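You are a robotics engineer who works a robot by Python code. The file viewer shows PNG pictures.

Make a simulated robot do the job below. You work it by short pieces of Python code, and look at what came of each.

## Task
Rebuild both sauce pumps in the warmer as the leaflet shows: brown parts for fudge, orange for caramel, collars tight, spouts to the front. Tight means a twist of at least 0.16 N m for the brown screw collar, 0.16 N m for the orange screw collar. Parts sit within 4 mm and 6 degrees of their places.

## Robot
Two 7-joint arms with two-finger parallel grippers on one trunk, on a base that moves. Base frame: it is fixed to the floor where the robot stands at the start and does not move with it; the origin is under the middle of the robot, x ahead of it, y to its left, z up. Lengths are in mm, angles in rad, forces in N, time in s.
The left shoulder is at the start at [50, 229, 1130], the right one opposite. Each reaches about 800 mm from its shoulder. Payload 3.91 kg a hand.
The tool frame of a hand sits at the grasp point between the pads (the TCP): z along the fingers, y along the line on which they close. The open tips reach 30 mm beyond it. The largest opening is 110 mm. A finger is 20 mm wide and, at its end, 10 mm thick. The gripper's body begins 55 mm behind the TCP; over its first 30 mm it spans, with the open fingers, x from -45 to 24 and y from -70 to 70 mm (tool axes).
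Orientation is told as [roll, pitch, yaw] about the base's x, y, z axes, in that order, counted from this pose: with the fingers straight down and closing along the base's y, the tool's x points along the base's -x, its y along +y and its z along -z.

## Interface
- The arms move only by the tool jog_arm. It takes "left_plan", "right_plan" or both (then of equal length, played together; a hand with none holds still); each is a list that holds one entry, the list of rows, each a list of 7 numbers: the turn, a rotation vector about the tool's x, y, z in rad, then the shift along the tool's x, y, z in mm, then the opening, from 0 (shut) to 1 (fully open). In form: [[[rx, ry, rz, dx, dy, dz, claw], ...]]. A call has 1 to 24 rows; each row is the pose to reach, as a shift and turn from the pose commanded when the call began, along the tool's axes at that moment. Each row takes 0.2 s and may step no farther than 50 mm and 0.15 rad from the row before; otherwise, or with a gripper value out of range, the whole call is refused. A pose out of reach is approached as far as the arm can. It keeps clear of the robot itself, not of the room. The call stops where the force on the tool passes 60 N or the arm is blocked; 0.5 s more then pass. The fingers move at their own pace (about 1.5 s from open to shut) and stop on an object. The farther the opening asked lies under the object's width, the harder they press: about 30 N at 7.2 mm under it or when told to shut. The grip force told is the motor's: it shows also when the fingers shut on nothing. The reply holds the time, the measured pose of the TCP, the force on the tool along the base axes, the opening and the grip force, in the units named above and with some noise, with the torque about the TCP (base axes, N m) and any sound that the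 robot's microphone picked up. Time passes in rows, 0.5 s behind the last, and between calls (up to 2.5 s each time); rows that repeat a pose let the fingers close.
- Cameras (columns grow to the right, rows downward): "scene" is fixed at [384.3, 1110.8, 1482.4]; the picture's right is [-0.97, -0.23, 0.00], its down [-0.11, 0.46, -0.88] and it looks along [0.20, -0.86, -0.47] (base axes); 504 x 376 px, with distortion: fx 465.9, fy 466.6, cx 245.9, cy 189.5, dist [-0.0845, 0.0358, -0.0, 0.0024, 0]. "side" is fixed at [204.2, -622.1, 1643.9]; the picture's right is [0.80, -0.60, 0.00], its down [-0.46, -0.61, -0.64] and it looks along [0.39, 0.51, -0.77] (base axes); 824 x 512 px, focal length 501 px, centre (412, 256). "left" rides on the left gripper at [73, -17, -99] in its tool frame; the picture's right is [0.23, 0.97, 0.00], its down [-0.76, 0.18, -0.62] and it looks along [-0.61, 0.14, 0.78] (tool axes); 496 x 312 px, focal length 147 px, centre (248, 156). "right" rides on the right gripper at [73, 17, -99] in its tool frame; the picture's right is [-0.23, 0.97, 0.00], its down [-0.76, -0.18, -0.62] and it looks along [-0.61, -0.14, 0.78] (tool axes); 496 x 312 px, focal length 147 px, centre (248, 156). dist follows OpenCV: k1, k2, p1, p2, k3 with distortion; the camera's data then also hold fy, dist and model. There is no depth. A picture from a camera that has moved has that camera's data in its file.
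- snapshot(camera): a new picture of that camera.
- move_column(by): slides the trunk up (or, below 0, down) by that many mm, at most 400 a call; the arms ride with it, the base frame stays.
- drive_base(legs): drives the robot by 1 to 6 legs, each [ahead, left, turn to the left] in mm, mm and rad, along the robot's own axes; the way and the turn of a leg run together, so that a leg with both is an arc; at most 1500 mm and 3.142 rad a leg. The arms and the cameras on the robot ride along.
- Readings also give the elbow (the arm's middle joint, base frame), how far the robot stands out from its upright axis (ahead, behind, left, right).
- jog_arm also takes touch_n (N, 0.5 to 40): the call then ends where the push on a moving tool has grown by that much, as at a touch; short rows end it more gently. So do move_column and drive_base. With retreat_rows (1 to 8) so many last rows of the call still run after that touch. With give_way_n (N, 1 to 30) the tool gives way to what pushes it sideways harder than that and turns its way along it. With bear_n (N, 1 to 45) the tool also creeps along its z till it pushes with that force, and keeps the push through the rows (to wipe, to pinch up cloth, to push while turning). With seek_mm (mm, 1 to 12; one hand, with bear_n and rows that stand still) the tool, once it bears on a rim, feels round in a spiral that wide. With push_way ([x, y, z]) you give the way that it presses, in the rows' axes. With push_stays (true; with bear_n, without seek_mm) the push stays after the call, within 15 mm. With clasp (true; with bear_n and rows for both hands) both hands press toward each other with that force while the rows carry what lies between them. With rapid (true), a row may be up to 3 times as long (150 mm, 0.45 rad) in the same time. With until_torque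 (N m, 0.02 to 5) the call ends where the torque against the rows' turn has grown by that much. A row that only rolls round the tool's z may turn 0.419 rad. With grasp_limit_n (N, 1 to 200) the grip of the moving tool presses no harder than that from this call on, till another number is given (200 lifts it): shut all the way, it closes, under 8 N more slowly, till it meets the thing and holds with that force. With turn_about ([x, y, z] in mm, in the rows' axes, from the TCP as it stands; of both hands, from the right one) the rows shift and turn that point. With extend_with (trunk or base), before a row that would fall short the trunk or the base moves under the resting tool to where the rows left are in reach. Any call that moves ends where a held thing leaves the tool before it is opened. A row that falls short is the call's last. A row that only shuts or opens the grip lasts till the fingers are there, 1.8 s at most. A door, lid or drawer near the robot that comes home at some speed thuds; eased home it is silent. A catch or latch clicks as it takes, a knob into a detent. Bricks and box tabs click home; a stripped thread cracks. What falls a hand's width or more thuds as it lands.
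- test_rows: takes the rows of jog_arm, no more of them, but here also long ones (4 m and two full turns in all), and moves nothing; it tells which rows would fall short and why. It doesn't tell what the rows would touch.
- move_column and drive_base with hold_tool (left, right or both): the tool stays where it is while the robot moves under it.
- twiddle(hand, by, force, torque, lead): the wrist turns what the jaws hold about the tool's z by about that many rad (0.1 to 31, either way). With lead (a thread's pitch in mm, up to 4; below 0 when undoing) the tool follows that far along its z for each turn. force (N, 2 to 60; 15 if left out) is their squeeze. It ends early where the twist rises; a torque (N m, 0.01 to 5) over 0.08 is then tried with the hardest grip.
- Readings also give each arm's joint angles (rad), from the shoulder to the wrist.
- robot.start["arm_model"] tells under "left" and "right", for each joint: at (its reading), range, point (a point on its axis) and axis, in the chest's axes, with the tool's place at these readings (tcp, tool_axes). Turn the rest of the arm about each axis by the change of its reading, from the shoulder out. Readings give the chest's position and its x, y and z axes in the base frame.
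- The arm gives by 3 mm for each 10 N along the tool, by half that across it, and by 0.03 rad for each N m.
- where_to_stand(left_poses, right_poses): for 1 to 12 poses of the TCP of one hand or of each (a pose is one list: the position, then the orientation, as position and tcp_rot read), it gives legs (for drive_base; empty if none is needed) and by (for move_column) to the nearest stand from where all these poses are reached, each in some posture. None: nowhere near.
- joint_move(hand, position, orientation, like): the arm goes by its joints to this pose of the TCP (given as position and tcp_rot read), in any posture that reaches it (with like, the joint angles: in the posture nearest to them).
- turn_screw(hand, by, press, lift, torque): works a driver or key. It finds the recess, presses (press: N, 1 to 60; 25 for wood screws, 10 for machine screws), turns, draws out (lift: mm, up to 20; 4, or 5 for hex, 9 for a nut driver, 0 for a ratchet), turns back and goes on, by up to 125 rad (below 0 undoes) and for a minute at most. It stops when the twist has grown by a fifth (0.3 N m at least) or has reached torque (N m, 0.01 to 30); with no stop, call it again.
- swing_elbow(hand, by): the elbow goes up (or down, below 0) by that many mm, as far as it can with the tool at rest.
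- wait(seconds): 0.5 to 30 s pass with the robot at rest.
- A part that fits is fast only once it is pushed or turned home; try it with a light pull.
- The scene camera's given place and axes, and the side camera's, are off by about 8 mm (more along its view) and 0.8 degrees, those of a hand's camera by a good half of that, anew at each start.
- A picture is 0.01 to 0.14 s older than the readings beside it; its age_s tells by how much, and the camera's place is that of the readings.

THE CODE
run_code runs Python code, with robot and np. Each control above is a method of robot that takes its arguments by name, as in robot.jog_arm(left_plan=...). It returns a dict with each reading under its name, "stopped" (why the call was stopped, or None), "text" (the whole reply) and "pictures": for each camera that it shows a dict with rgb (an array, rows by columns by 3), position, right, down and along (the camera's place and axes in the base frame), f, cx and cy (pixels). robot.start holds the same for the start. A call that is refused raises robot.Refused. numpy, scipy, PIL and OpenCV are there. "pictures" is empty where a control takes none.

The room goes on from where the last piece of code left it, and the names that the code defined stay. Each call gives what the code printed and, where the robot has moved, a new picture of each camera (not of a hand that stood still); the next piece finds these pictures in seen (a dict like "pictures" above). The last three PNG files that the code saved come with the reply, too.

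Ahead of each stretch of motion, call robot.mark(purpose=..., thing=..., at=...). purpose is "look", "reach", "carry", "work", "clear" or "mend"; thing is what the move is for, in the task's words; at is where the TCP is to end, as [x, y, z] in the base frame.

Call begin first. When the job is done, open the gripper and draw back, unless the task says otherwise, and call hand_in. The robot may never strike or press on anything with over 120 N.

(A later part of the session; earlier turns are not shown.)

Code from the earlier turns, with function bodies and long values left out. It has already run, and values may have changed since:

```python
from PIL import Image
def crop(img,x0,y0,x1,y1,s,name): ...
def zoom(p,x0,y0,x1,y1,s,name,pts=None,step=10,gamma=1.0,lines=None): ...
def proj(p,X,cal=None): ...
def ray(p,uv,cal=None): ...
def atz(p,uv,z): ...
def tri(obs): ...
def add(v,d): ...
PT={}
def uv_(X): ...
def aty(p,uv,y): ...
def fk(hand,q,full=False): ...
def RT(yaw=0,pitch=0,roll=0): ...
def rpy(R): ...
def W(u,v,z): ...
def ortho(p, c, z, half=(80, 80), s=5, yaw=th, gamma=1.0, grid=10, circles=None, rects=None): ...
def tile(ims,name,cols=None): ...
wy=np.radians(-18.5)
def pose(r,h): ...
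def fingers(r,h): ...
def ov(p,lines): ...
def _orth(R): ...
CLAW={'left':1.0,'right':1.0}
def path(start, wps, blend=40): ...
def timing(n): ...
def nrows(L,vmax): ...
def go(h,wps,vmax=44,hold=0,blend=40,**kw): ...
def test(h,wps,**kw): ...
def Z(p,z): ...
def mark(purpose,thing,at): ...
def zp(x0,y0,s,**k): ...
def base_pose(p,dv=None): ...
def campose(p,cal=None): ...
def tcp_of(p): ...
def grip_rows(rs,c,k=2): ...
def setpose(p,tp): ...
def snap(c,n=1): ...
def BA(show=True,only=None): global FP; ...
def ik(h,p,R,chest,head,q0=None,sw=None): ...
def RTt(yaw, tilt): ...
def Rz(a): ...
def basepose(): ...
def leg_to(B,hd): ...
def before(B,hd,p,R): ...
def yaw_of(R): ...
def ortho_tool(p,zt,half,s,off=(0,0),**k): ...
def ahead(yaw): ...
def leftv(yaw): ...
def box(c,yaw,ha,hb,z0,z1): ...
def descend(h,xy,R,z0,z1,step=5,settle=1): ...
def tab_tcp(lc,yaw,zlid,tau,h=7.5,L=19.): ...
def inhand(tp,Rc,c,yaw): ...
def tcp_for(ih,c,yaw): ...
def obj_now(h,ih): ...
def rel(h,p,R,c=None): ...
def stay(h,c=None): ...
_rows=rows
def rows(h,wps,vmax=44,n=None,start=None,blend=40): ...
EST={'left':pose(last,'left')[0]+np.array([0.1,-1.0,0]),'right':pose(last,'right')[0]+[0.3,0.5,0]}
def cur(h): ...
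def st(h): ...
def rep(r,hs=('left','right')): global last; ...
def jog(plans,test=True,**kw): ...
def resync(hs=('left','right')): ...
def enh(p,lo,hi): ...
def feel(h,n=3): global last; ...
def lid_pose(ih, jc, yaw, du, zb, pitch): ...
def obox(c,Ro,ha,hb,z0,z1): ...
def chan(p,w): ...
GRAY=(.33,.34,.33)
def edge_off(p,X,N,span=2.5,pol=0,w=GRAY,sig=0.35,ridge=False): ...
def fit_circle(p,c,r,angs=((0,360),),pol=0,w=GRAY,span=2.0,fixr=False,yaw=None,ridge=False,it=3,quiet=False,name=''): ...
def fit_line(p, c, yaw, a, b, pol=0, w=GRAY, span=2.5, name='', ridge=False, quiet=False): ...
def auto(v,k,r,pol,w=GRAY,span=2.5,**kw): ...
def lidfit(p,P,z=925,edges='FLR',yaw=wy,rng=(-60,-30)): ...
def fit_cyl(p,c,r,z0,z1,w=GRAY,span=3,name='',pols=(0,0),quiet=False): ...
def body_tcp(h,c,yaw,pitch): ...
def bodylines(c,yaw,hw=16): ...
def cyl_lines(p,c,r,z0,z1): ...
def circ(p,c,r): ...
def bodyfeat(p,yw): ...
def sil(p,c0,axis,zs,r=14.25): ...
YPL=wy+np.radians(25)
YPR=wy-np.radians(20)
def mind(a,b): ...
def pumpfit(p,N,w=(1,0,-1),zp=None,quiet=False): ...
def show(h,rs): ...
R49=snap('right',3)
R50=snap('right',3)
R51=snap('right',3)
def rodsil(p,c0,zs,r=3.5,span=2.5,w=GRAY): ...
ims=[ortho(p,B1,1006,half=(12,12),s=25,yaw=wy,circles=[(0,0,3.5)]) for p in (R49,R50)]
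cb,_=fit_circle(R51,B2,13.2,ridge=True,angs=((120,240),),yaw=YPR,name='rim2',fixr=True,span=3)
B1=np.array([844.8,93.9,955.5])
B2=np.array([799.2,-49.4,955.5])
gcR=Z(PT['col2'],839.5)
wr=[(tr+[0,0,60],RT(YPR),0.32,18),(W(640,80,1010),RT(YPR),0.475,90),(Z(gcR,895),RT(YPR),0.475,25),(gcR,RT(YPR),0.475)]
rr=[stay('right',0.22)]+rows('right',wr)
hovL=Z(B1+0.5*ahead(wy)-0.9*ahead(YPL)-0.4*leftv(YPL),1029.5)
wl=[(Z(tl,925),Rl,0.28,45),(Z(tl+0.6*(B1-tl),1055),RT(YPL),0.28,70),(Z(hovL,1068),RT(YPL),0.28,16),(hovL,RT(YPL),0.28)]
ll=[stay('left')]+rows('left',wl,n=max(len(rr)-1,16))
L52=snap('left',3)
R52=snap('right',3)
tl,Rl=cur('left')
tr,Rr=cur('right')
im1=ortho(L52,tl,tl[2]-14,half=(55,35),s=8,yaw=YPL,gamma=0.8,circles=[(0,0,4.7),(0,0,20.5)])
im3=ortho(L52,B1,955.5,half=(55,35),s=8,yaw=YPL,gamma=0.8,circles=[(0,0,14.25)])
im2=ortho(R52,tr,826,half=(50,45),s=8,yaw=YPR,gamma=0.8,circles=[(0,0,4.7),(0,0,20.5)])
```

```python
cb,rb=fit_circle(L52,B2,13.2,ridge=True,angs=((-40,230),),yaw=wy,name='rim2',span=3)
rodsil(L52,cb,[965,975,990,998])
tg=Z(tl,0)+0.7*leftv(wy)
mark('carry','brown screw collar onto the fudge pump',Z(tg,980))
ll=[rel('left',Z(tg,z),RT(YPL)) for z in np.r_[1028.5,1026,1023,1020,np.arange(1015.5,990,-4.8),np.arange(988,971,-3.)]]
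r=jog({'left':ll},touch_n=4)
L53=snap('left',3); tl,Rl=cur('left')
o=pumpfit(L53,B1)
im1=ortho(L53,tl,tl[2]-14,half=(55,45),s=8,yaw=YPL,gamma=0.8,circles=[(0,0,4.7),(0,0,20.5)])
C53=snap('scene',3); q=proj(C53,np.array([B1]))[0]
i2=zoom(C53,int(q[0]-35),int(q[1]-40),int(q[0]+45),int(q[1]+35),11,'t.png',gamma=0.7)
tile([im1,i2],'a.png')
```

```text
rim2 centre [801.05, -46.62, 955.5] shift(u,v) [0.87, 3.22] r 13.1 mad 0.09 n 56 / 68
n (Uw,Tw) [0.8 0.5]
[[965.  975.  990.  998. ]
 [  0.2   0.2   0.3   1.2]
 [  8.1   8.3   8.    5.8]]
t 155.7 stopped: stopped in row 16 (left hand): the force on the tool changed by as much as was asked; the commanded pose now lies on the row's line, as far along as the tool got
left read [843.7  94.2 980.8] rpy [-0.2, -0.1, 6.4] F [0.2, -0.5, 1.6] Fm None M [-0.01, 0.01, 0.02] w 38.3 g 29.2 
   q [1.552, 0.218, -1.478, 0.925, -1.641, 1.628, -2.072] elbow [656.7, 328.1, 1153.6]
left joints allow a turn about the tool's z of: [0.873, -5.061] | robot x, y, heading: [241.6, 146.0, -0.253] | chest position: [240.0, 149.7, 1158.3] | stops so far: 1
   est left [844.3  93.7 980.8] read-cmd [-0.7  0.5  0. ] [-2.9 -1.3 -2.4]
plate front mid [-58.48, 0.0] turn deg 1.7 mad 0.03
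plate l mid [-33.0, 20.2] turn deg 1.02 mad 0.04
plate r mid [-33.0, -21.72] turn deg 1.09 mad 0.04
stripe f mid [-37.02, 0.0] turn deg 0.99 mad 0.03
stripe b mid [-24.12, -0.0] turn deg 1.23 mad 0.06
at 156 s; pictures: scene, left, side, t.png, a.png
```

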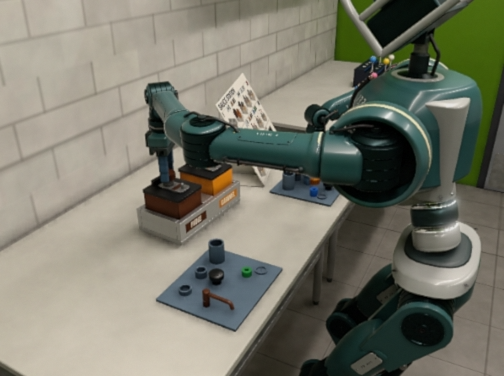

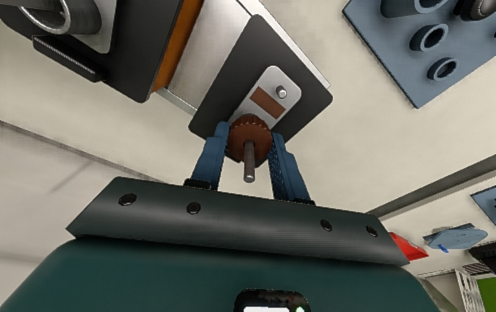

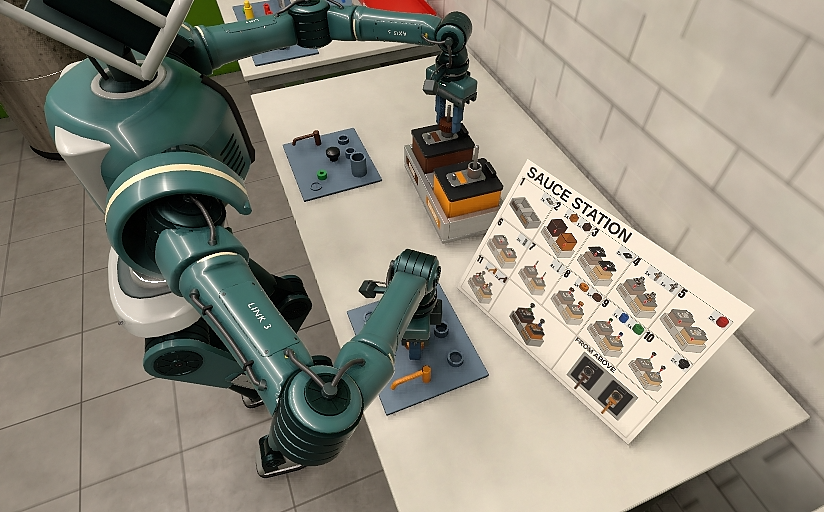

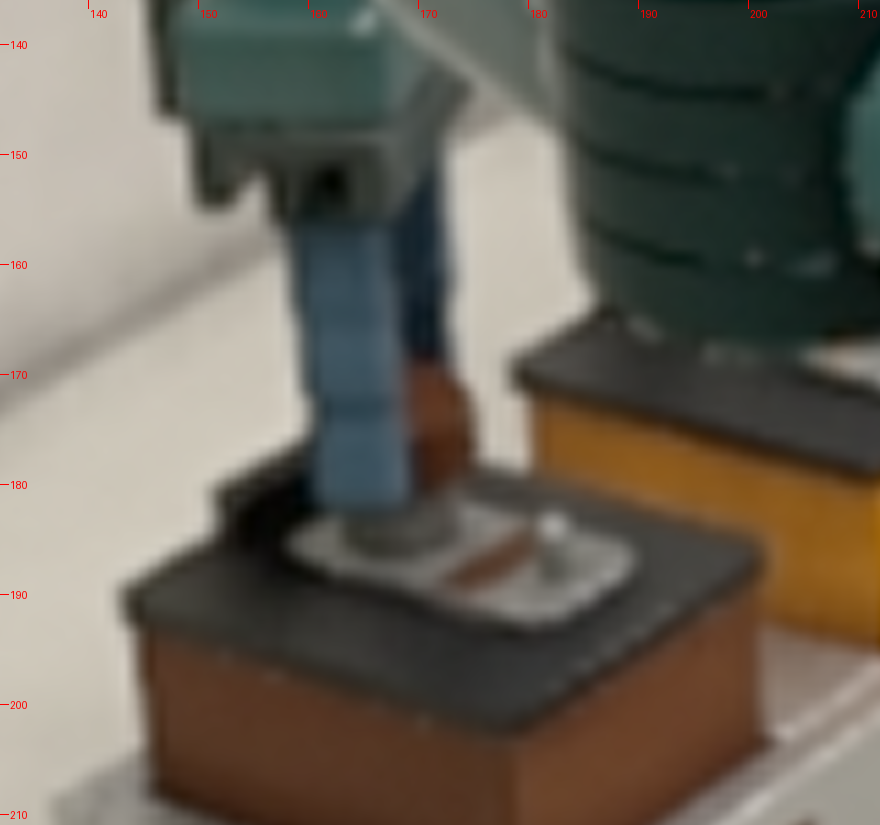

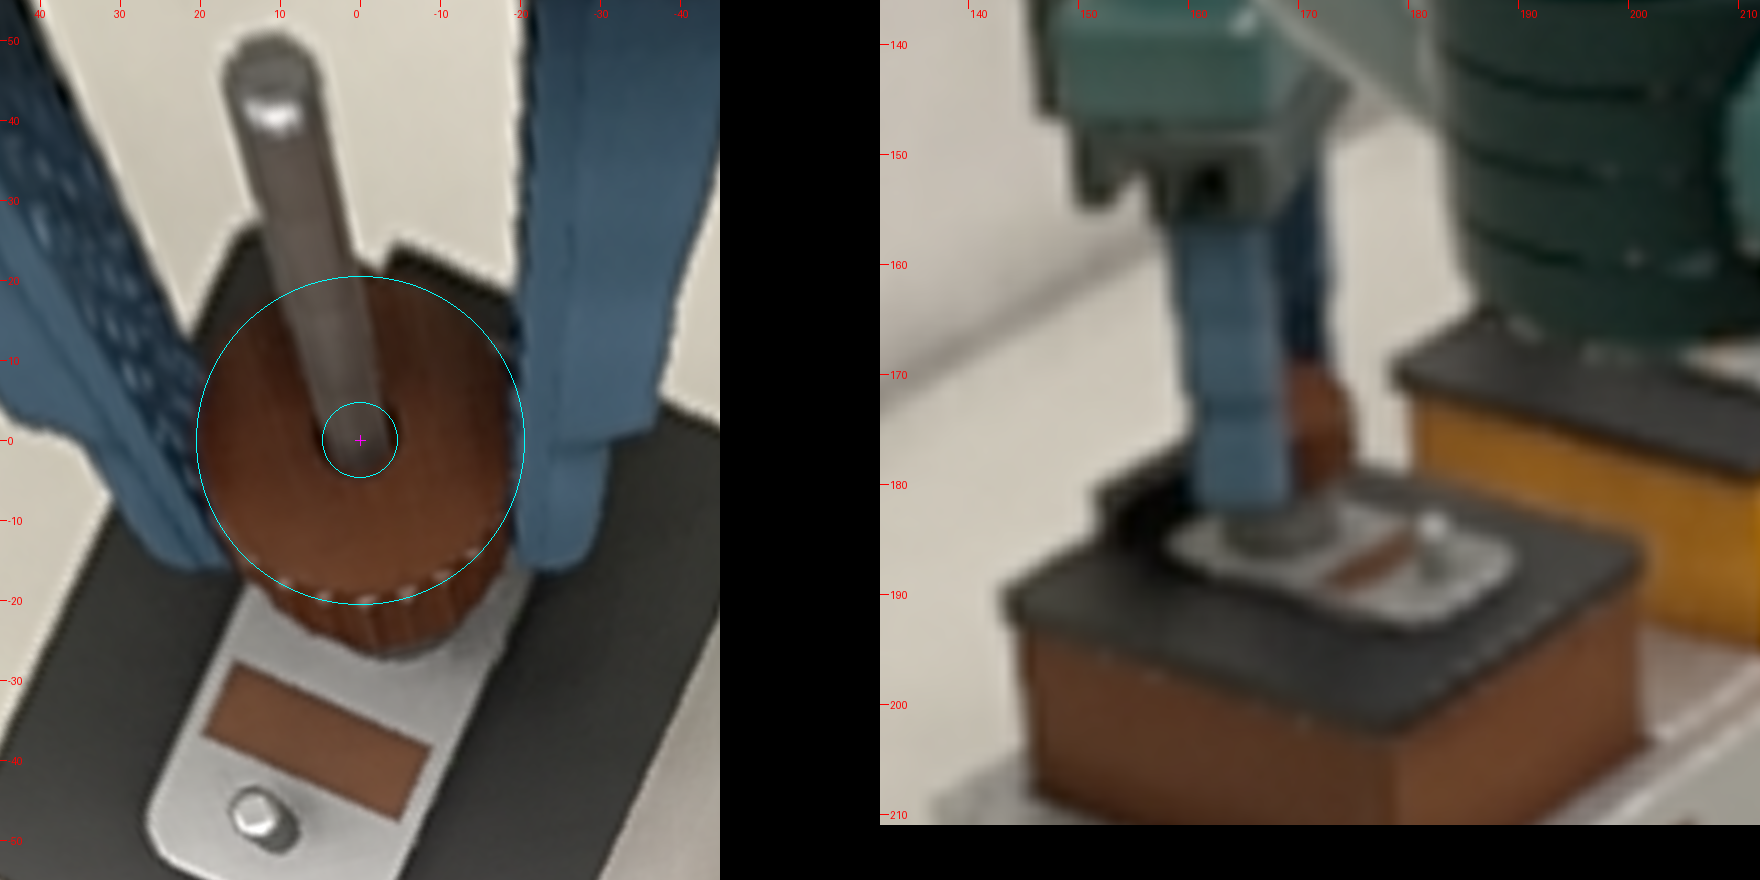

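```python
mark('work','brown screw collar: screw it tight',Z(tl,973))
r=robot.twiddle(hand='left',by=19,force=15,torque=0.25,lead=3)
print(r['text'])
rep(r,('left',)); resync(['left'])
L54=snap('left',3); tl,Rl=cur('left')
o=pumpfit(L54,B1)
im1=ortho(L54,B1,959,half=(65,55),s=7,yaw=wy,gamma=0.8,circles=[(0,0,4.7),(0,0,20.5)])
C54=snap('scene',3); q=proj(C54,np.array([B1]))[0]
i2=zoom(C54,int(q[0]-35),int(q[1]-40),int(q[0]+45),int(q[1]+35),11,'t.png',gamma=0.7)
tile([im1,i2],'a.png')
```

```text
time: 231.3
left_position: [845.0, 96.1, 974.8]
left_tcp_rot: [-0.008, 0.009, 0.995]
left_wrist_force: [0.0, 0.0, -0.1]
left_mean force: [0.19, -0.1, -0.07]
left_moment: [0.0, 0.0, -0.02]
left_gripper_width: 59.0
left_gripper_force: 0.1
left_joint angles: [1.56, 0.225, -1.515, 0.929, -1.606, 1.599, -1.19]
left_elbow: [655.3, 328.4, 1157.4]
right_position: [492.9, -246.5, 840.1]
right_tcp_rot: [-0.002, 0.003, -0.672]
right_wrist_force: [0.5, -0.2, 0.1]
right_mean force: [0.04, 0.11, -0.03]
right_moment: [0.03, 0.02, 0.03]
right_gripper_width: 52.1
right_gripper_force: 0.1
right_joint angles: [1.161, 1.306, -1.571, 2.115, -1.873, 1.295, -1.873]
right_elbow: [247.0, -391.7, 1117.0]
trunk travel left (down, up): [-378.0, 125.0]
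robot x, y, heading: [241.6, 146.0, -0.253]
stands out: [660.0, 295.0, 343.0, 585.0]
chest position: [240.0, 149.8, 1158.4]
chest axes: [[0.9682, -0.2503, 0.0], [0.2503, 0.9682, 0.0], [0.0, 0.0, 1.0]]
stops so far: 1
fingers rolled: 18.256
strokes: 8
stopped: the twist at the wrist rose to the torque asked for
t 231.3 stopped: the twist at the wrist rose to the torque asked for
left read [845.   96.1 974.8] rpy [-0.5, 0.5, 57.0] F [0.0, 0.0, -0.1] Fm [0.19, -0.1, -0.07] M [0.0, 0.0, -0.02] w 59.0 g 0.1 
   q [1.56, 0.225, -1.515, 0.929, -1.606, 1.599, -1.19] elbow [655.3, 328.4, 1157.4]
robot x, y, heading: [241.6, 146.0, -0.253] | chest position: [240.0, 149.8, 1158.4] | stops so far: 1 | fingers rolled: 18.256 | strokes: 8
plate front mid [-57.55, 0.0] turn deg -2.9 mad 0.11
plate l mid [-33.0, 21.45] turn deg 12.72 mad 1.05
plate r mid [-33.0, -18.41] turn deg -3.53 mad 0.1
stripe f mid [-36.54, -0.0] turn deg -3.18 mad 0.12
stripe b mid [-24.35, -0.0] turn deg -1.89 mad 0.28
at 231 s; pictures: scene, left, side, t.png, a.png
```

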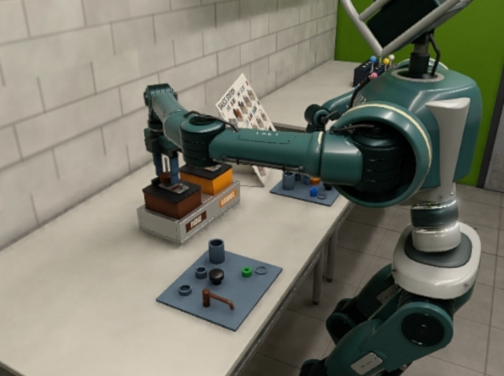

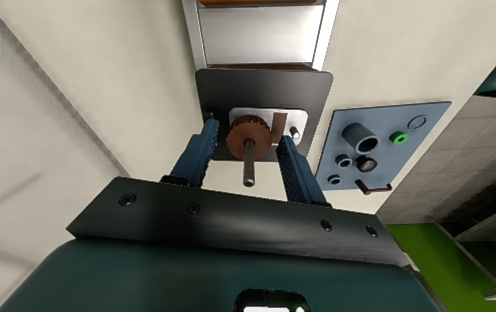

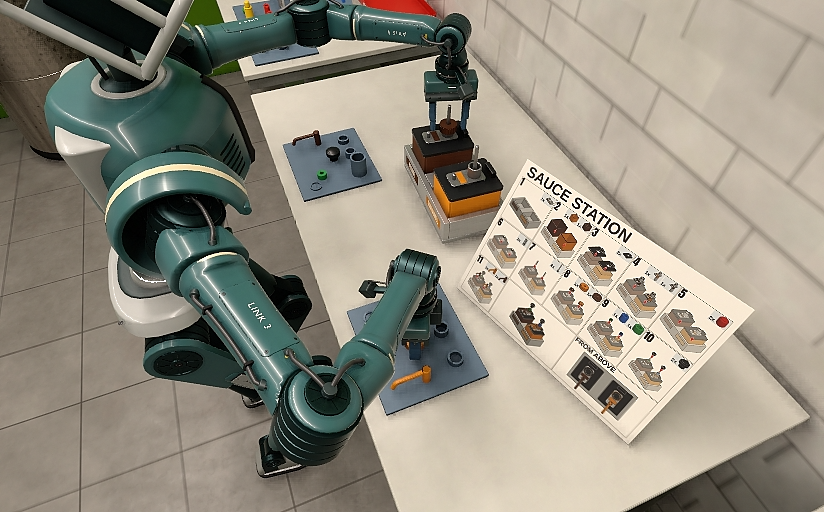

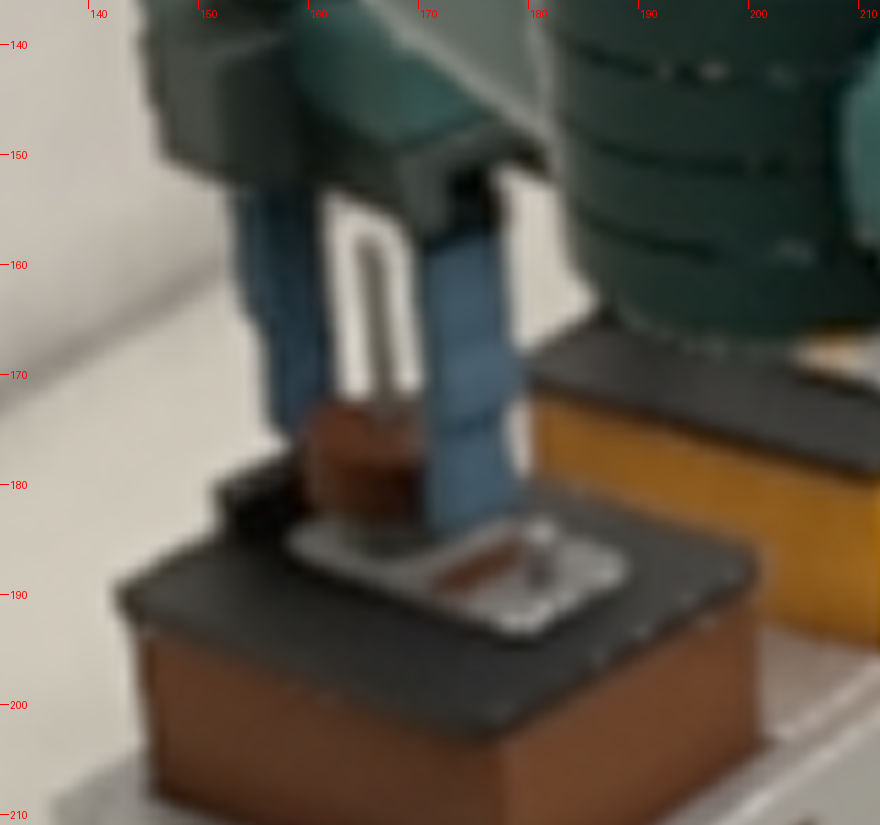

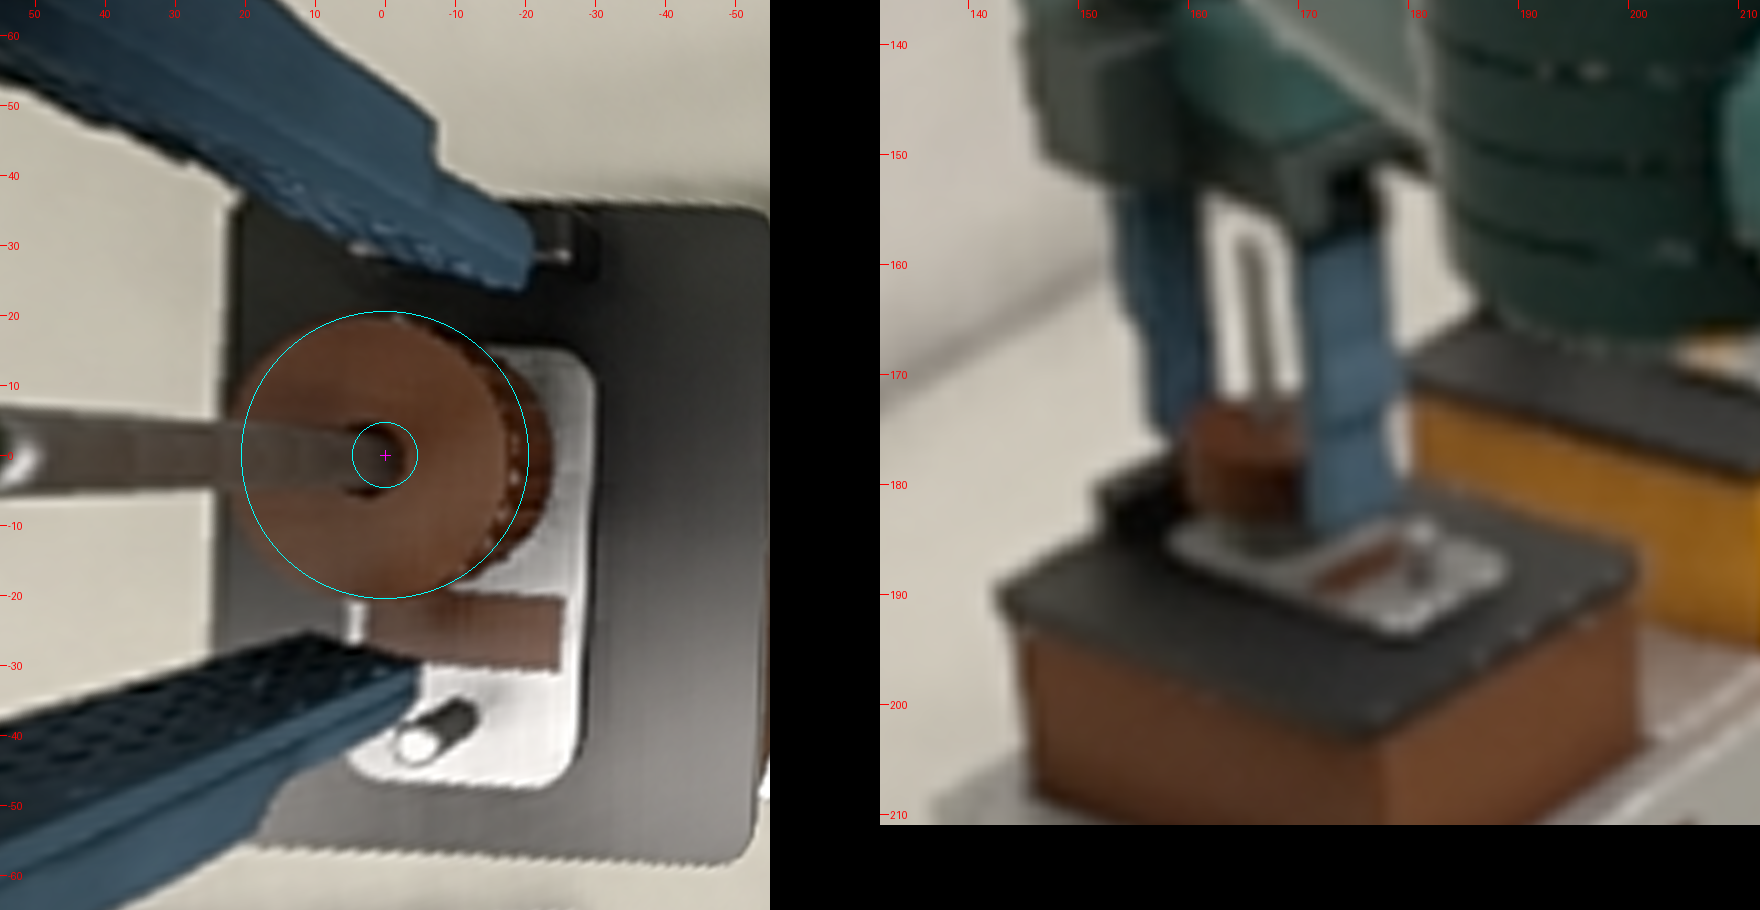

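```python
CLAW['left']=59/110
S54=snap('side',3)
print(tl, np.degrees(last['left_tcp_rot'][2]))
for yy in (wy-np.radians(3),):
    fit_line(L54,Z(B1,933.1),yy,(-57.5,-12),(-57.5,12),pol=0,name='plate front',span=3)
    fit_line(L54,Z(B1,933.1),yy,(-48,-20.5),(12,-20.5),pol=1,name='plate r',span=3)
yy=wy-np.radians(1.5)
fit_line(L54,Z(B1,925),yy,(-74.2,-42),(-74.2,20),pol=0,name='lid front',span=3)
fit_line(L54,Z(B1,925),yy,(-65,-52),(35,-52),pol=0,name='lid right',span=4)
fit_line(L54,Z(B1,925),yy,(-25,52),(35,52),pol=0,name='lid left',span=4)
for z in (959,961,963):
    fit_circle(L54,Z(B1+2*leftv(wy),z),20,pol=0,w=(1,0,-1),angs=((10,70),(110,170),(190,350)),yaw=wy,name='collar top z%d'%z)
im1=ortho(L54,B1,925,half=(100,130),s=4,yaw=wy,gamma=0.7,rects=[(-15,0,59,52)])
q=proj(S54,np.array([B1]))[0]
i2=zoom(S54,int(q[0]-55),int(q[1]-40),int(q[0]+65),int(q[1]+120),5,'t.png',gamma=0.7)
tile([im1,i2],'a.png'); Image.open('a.png').crop((0,0,1640,800)).save('a.png')
```

```text
[845.   96.1 974.8] 57.00930061551691
plate front mid [-57.48, 0.0] turn deg -0.12 mad 0.11
plate r mid [-18.0, -20.15] turn deg -0.2 mad 0.14
lid front mid [-74.5, -11.0] turn deg -1.1 mad 0.18
lid right mid [-15.0, -55.54] turn deg 1.27 mad 0.09
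lid left mid [5.0, 52.63] turn deg -1.35 mad 0.19
collar top z959 centre [844.98, 96.32, 959.0] shift(u,v) [-0.6, 0.36] r 20.38 mad 0.2 n 67 / 70
collar top z961 centre [844.54, 95.1, 961.0] shift(u,v) [-0.63, -0.94] r 20.02 mad 0.12 n 67 / 70
collar top z963 centre [844.12, 93.88, 963.0] shift(u,v) [-0.64, -2.23] r 19.65 mad 0.19 n 67 / 70
at 231 s; pictures: t.png, a.png
```

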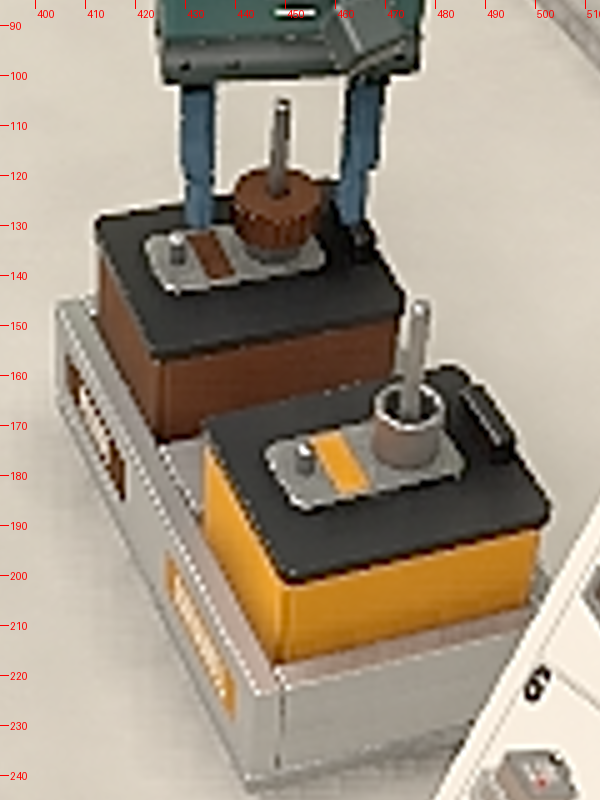

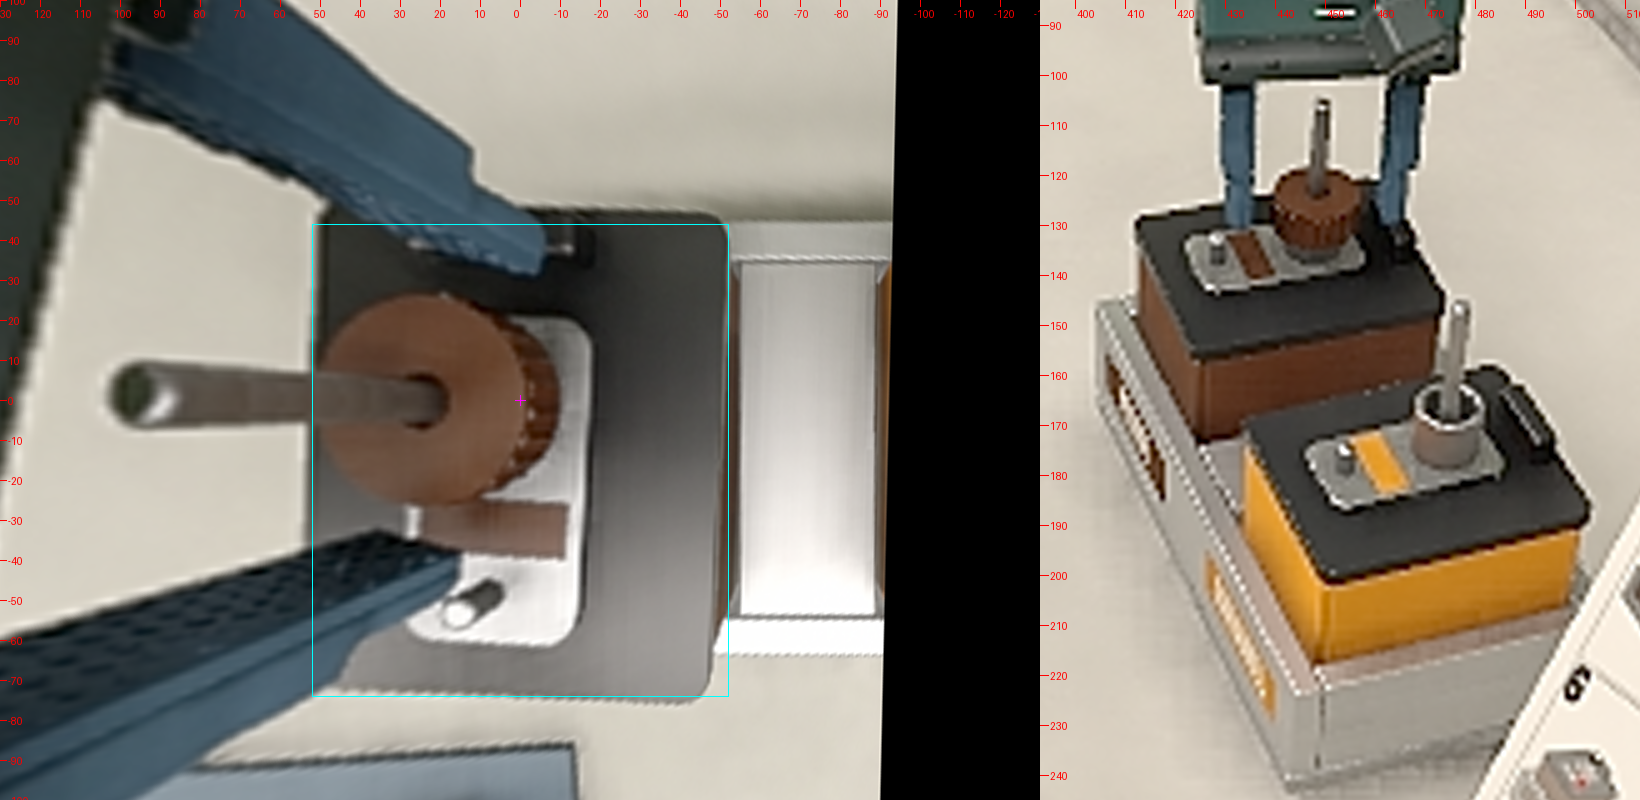

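```python
tl,Rl=cur('left'); tr,Rr=cur('right')
ggL=Z(PT['green'],838.5)
wl=[(tl+[0,0,85],Rl,0.50,18),(Z(tl+0.55*(ggL-tl),1000),RT(YPL+0.25),0.33,70),(Z(ggL,895),RT(YPL),0.33,25),(ggL,RT(YPL),0.33)]
ll=rows('left',wl,vmax=38)
g2=tr-0.7*ahead(YPR)+0.9*leftv(YPR)
hovR=Z(B2+0.1*ahead(wy)+0.4*leftv(wy),1029.5)
wr=[(Z(g2,925),RT(YPR),0.28,45),(W(635,85,1055),RT(YPR),0.28,90),(Z(hovR,1068),RT(YPR),0.28,16),(hovR,RT(YPR),0.28)]
pre=[rel('right',g2,RT(YPR),0.45)]+[rel('right',g2,RT(YPR),0.28)]*5
p0,R0_=st('right')
rr_=_rows('right',wr,44,None,(g2,RT(YPR)),40) if False else None
```

```text
at 231 s; pictures: none, as the robot has not moved
```

```python
def grip_then(h,g,R,c_open,c_shut,wps,nshut=4,**kw):
    pre=[rel(h,g,R,c_open)]+[rel(h,g,R,c_shut)]*nshut
    c0=CLAW[h]; CLAW[h]=c_shut; p0,R0_=st(h)
    rs=rows(h,wps,start=(np.array(g),R0_),**kw); CLAW[h]=c0
    off=R0_.T@(np.array(g)-p0)
    return pre+[[*x[:3],*map(float,np.array(x[3:6])+off),x[6]] for x in rs]
rr=grip_then('right',g2,RT(YPR),0.475,0.28,wr,n=16)
print(len(ll),len(rr)); print(mind(ll,rr)); show('left',ll); show('right',rr)
assert mind(ll,rr).min()>230
mark('carry','orange screw collar to the caramel pump (left hand reaches for the green gauge ring)',hovR)
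r=jog({'left':ll+[ll[-1]],'right':rr+[rr[-1]]})
L55=snap('left',3); R55=snap('right',3)
tl,Rl=cur('left'); tr,Rr=cur('right')
o=pumpfit(R55,B2)
cb,_=fit_circle(R55,B2,13.2,ridge=True,angs=((120,240),),yaw=YPR,name='rim2',fixr=True,span=3)
ch,_=fit_circle(R55,Z(tr,tr[2]-13.5),4.7,pol=1,w=(1,0,0),yaw=YPR,name='collar hole',span=3)
fit_circle(R55,Z(tr,tr[2]-13.5),20,pol=-1,w=(1,0,-1),angs=((-50,50),),yaw=YPR,name='collar back',span=3,fixr=True)
cg,_=fit_circle(L55,Z(tl,823),4.7,pol=1,w=(0,1,0),yaw=YPL,name='green hole',span=3)
im1=ortho(R55,tr,tr[2]-13.5,half=(55,35),s=7,yaw=YPR,gamma=0.8,circles=[(0,0,4.7),(0,0,20)])
im3=ortho(R55,B2,955.5,half=(55,35),s=7,yaw=YPR,gamma=0.8,circles=[(0,0,14.25)])
im2=ortho(L55,tl,823,half=(40,35),s=9,yaw=YPL,gamma=0.8,circles=[(0,0,4.7),(0,0,12)])
tile([im1,im3,im2],'a.png')
```

```text
16 21
[489. 489. 489. 485. 481. 479. 479. 477. 461. 438. 417. 401. 389. 372. 359. 354. 359. 369. 379. 379. 379.]
left
[[ 792  792  792  772  743  714  685  654  623  593  564  536  510  503  503  503]
 [ 310  310  310  317  327  338  348  359  370  380  390  400  409  412  412  412]
 [ 984 1005 1039 1052 1041 1030 1020 1006  988  967  944  921  896  865  845  838]]
right
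[[ 540  540  540  540  540  540  540  541  551  565  580  595  611  632  658  689  724  759  785  785  785]
 [-109 -109 -109 -109 -109 -109 -109 -105  -86  -57  -27    4   34   62   88  110  128  145  158  158  158]
 [ 840  840  840  840  840  849  871  906  938  960  980 1000 1020 1037 1050 1059 1063 1066 1057 1037 1030]]
t 235.9 stopped: None
left read [595.2 267.8 840.5] rpy [0.1, -0.1, 6.8] F [0.8, 0.3, 0.8] Fm None M [-0.01, 0.01, 0.01] w 36.1 g 0.2 
   q [1.204, 1.004, -1.696, 2.258, -2.009, 1.368, -1.459] elbow [569.5, 559.2, 1098.8]
right read [ 800.5  -48.2 1030.4] rpy [-0.1, 0.2, -38.5] F [-0.7, -0.1, -0.3] Fm None M [0.0, -0.04, -0.03] w 38.0 g 29.5 
   q [1.621, 0.096, -1.461, 0.838, -1.607, 1.693, -1.983] elbow [528.5, -171.4, 1185.3]
left joints allow a turn about the tool's z of: [1.571, -4.538] | right joints allow a turn about the tool's z of: [4.887, -0.873] | robot x, y, heading: [241.6, 146.0, -0.253] | chest position: [240.9, 150.3, 1166.4] | stops so far: 1
   est left [592.6 268.3 838.8] read-cmd [ 3.  -0.6  2. ] [ 1.1 -0.9  4.6]
   est right [ 799.6  -48.9 1029.6] read-cmd [1.1 0.9 0.9] [ 0.3  3.6 -0. ]
plate front mid [-57.63, 0.0] turn deg 0.22 mad 0.09
plate l mid [-33.0, 20.82] turn deg 0.34 mad 0.04
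plate r mid [-33.0, -20.77] turn deg -0.15 mad 0.04
stripe f mid [-36.63, 0.0] turn deg -0.0 mad 0.07
stripe b mid [-23.03, 0.0] turn deg 0.09 mad 0.04
rim2 centre [798.91, -49.42, 955.5] shift(u,v) [-0.21, -0.2] r 13.2 mad 0.09 n 30 / 30
collar hole centre [799.81, -48.73, 1016.14] shift(u,v) [0.06, 0.29] r 4.9 mad 0.23 n 90 / 90
collar back centre [799.53, -49.25, 1016.14] shift(u,v) [0.16, -0.29] r 20 mad 0.08 n 25 / 25
green hole centre [590.81, 269.9, 823.0] shift(u,v) [-1.64, 1.81] r 4.66 mad 0.23 n 85 / 90
at 236 s; pictures: scene, right, left, side, a.png
```

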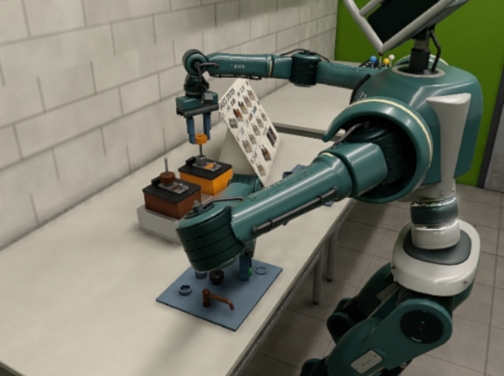

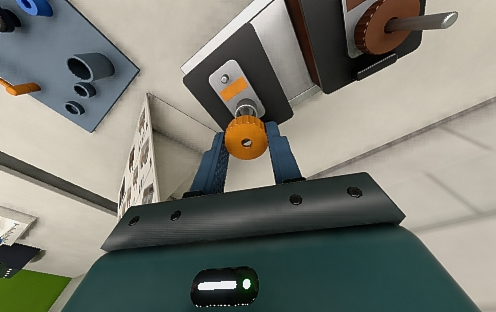

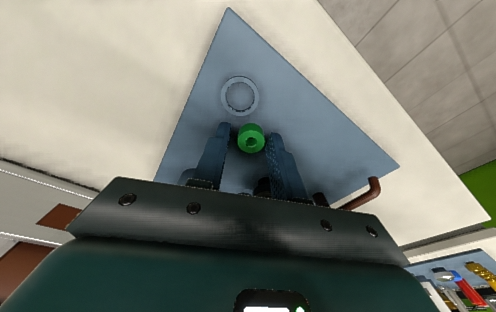

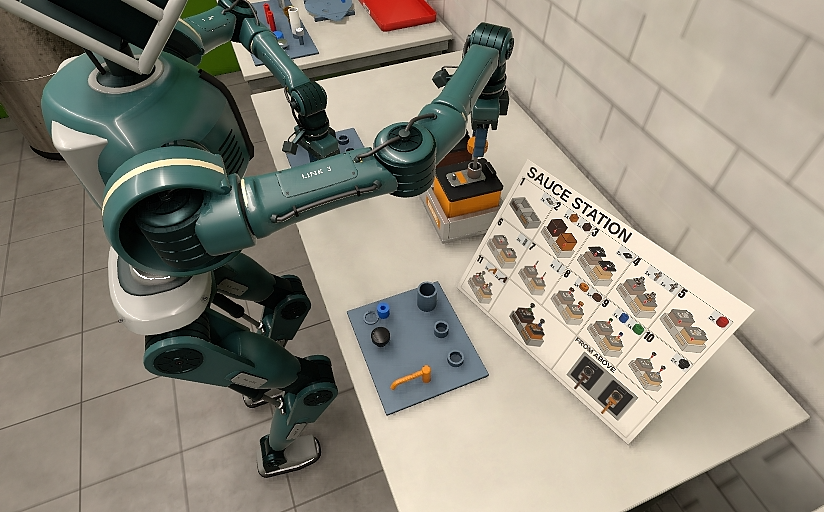

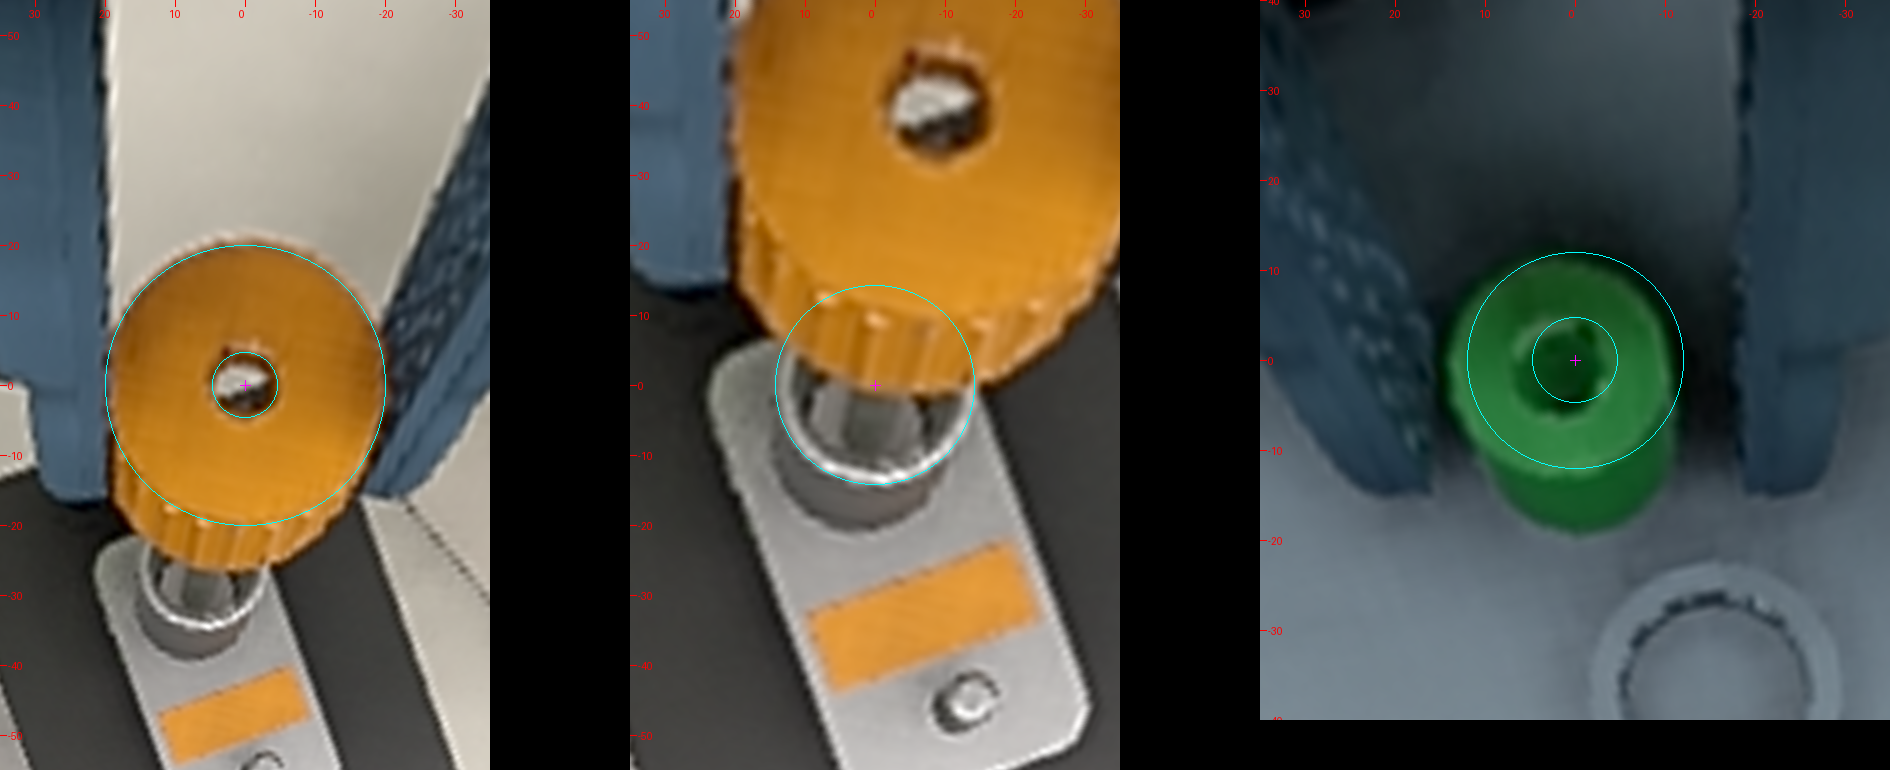

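```python
tg=Z(tr,0)-0.7*ahead(wy)-0.1*leftv(wy)
mark('carry','orange screw collar onto the caramel pump',Z(tg,980))
rr=[rel('right',Z(tg,z),RT(YPR)) for z in np.r_[1028.5,1026,1023,1020,np.arange(1015.5,990,-4.8),np.arange(988,971,-3.)]]
r=jog({'right':rr},touch_n=4)
R56=snap('right',3); tr,Rr=cur('right')
o=pumpfit(R56,B2)
im1=ortho(R56,tr,tr[2]-13.5,half=(55,45),s=8,yaw=YPR,gamma=0.8,circles=[(0,0,4.7),(0,0,20)])
C56=snap('scene',3); q=proj(C56,np.array([B2]))[0]
i2=zoom(C56,int(q[0]-50),int(q[1]-30),int(q[0]+35),int(q[1]+45),11,'t.png',gamma=0.7)
tile([im1,i2],'a.png')
```

```text
t 239.6 stopped: stopped in row 16 (right hand): the force on the tool changed by as much as was asked; the commanded pose now lies on the row's line, as far along as the tool got
right read [799.4 -50.1 979.9] rpy [-0.1, 0.2, -38.5] F [0.8, 0.2, 0.7] Fm None M [-0.01, 0.0, 0.0] w 38.0 g 30.1 
   q [1.543, 0.115, -1.492, 0.874, -1.637, 1.614, -1.967] elbow [529.2, -176.9, 1160.4]
right joints allow a turn about the tool's z of: [4.887, -1.047] | robot x, y, heading: [241.6, 146.0, -0.253] | chest position: [240.8, 150.3, 1166.3] | stops so far: 1
   est right [798.9 -48.9 979.9] read-cmd [ 0.5 -1.3  0. ] [ 0.3  3.6 -0. ]
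plate front mid [-58.1, -0.0] turn deg 0.23 mad 0.05
plate l mid [-33.0, 21.21] turn deg 0.47 mad 0.03
plate r mid [-33.0, -20.15] turn deg 0.19 mad 0.03
stripe f mid [-37.2, -0.0] turn deg 0.57 mad 0.03
stripe b mid [-23.58, 0.0] turn deg 0.5 mad 0.03
at 240 s; pictures: scene, right, side, t.png, a.png
```

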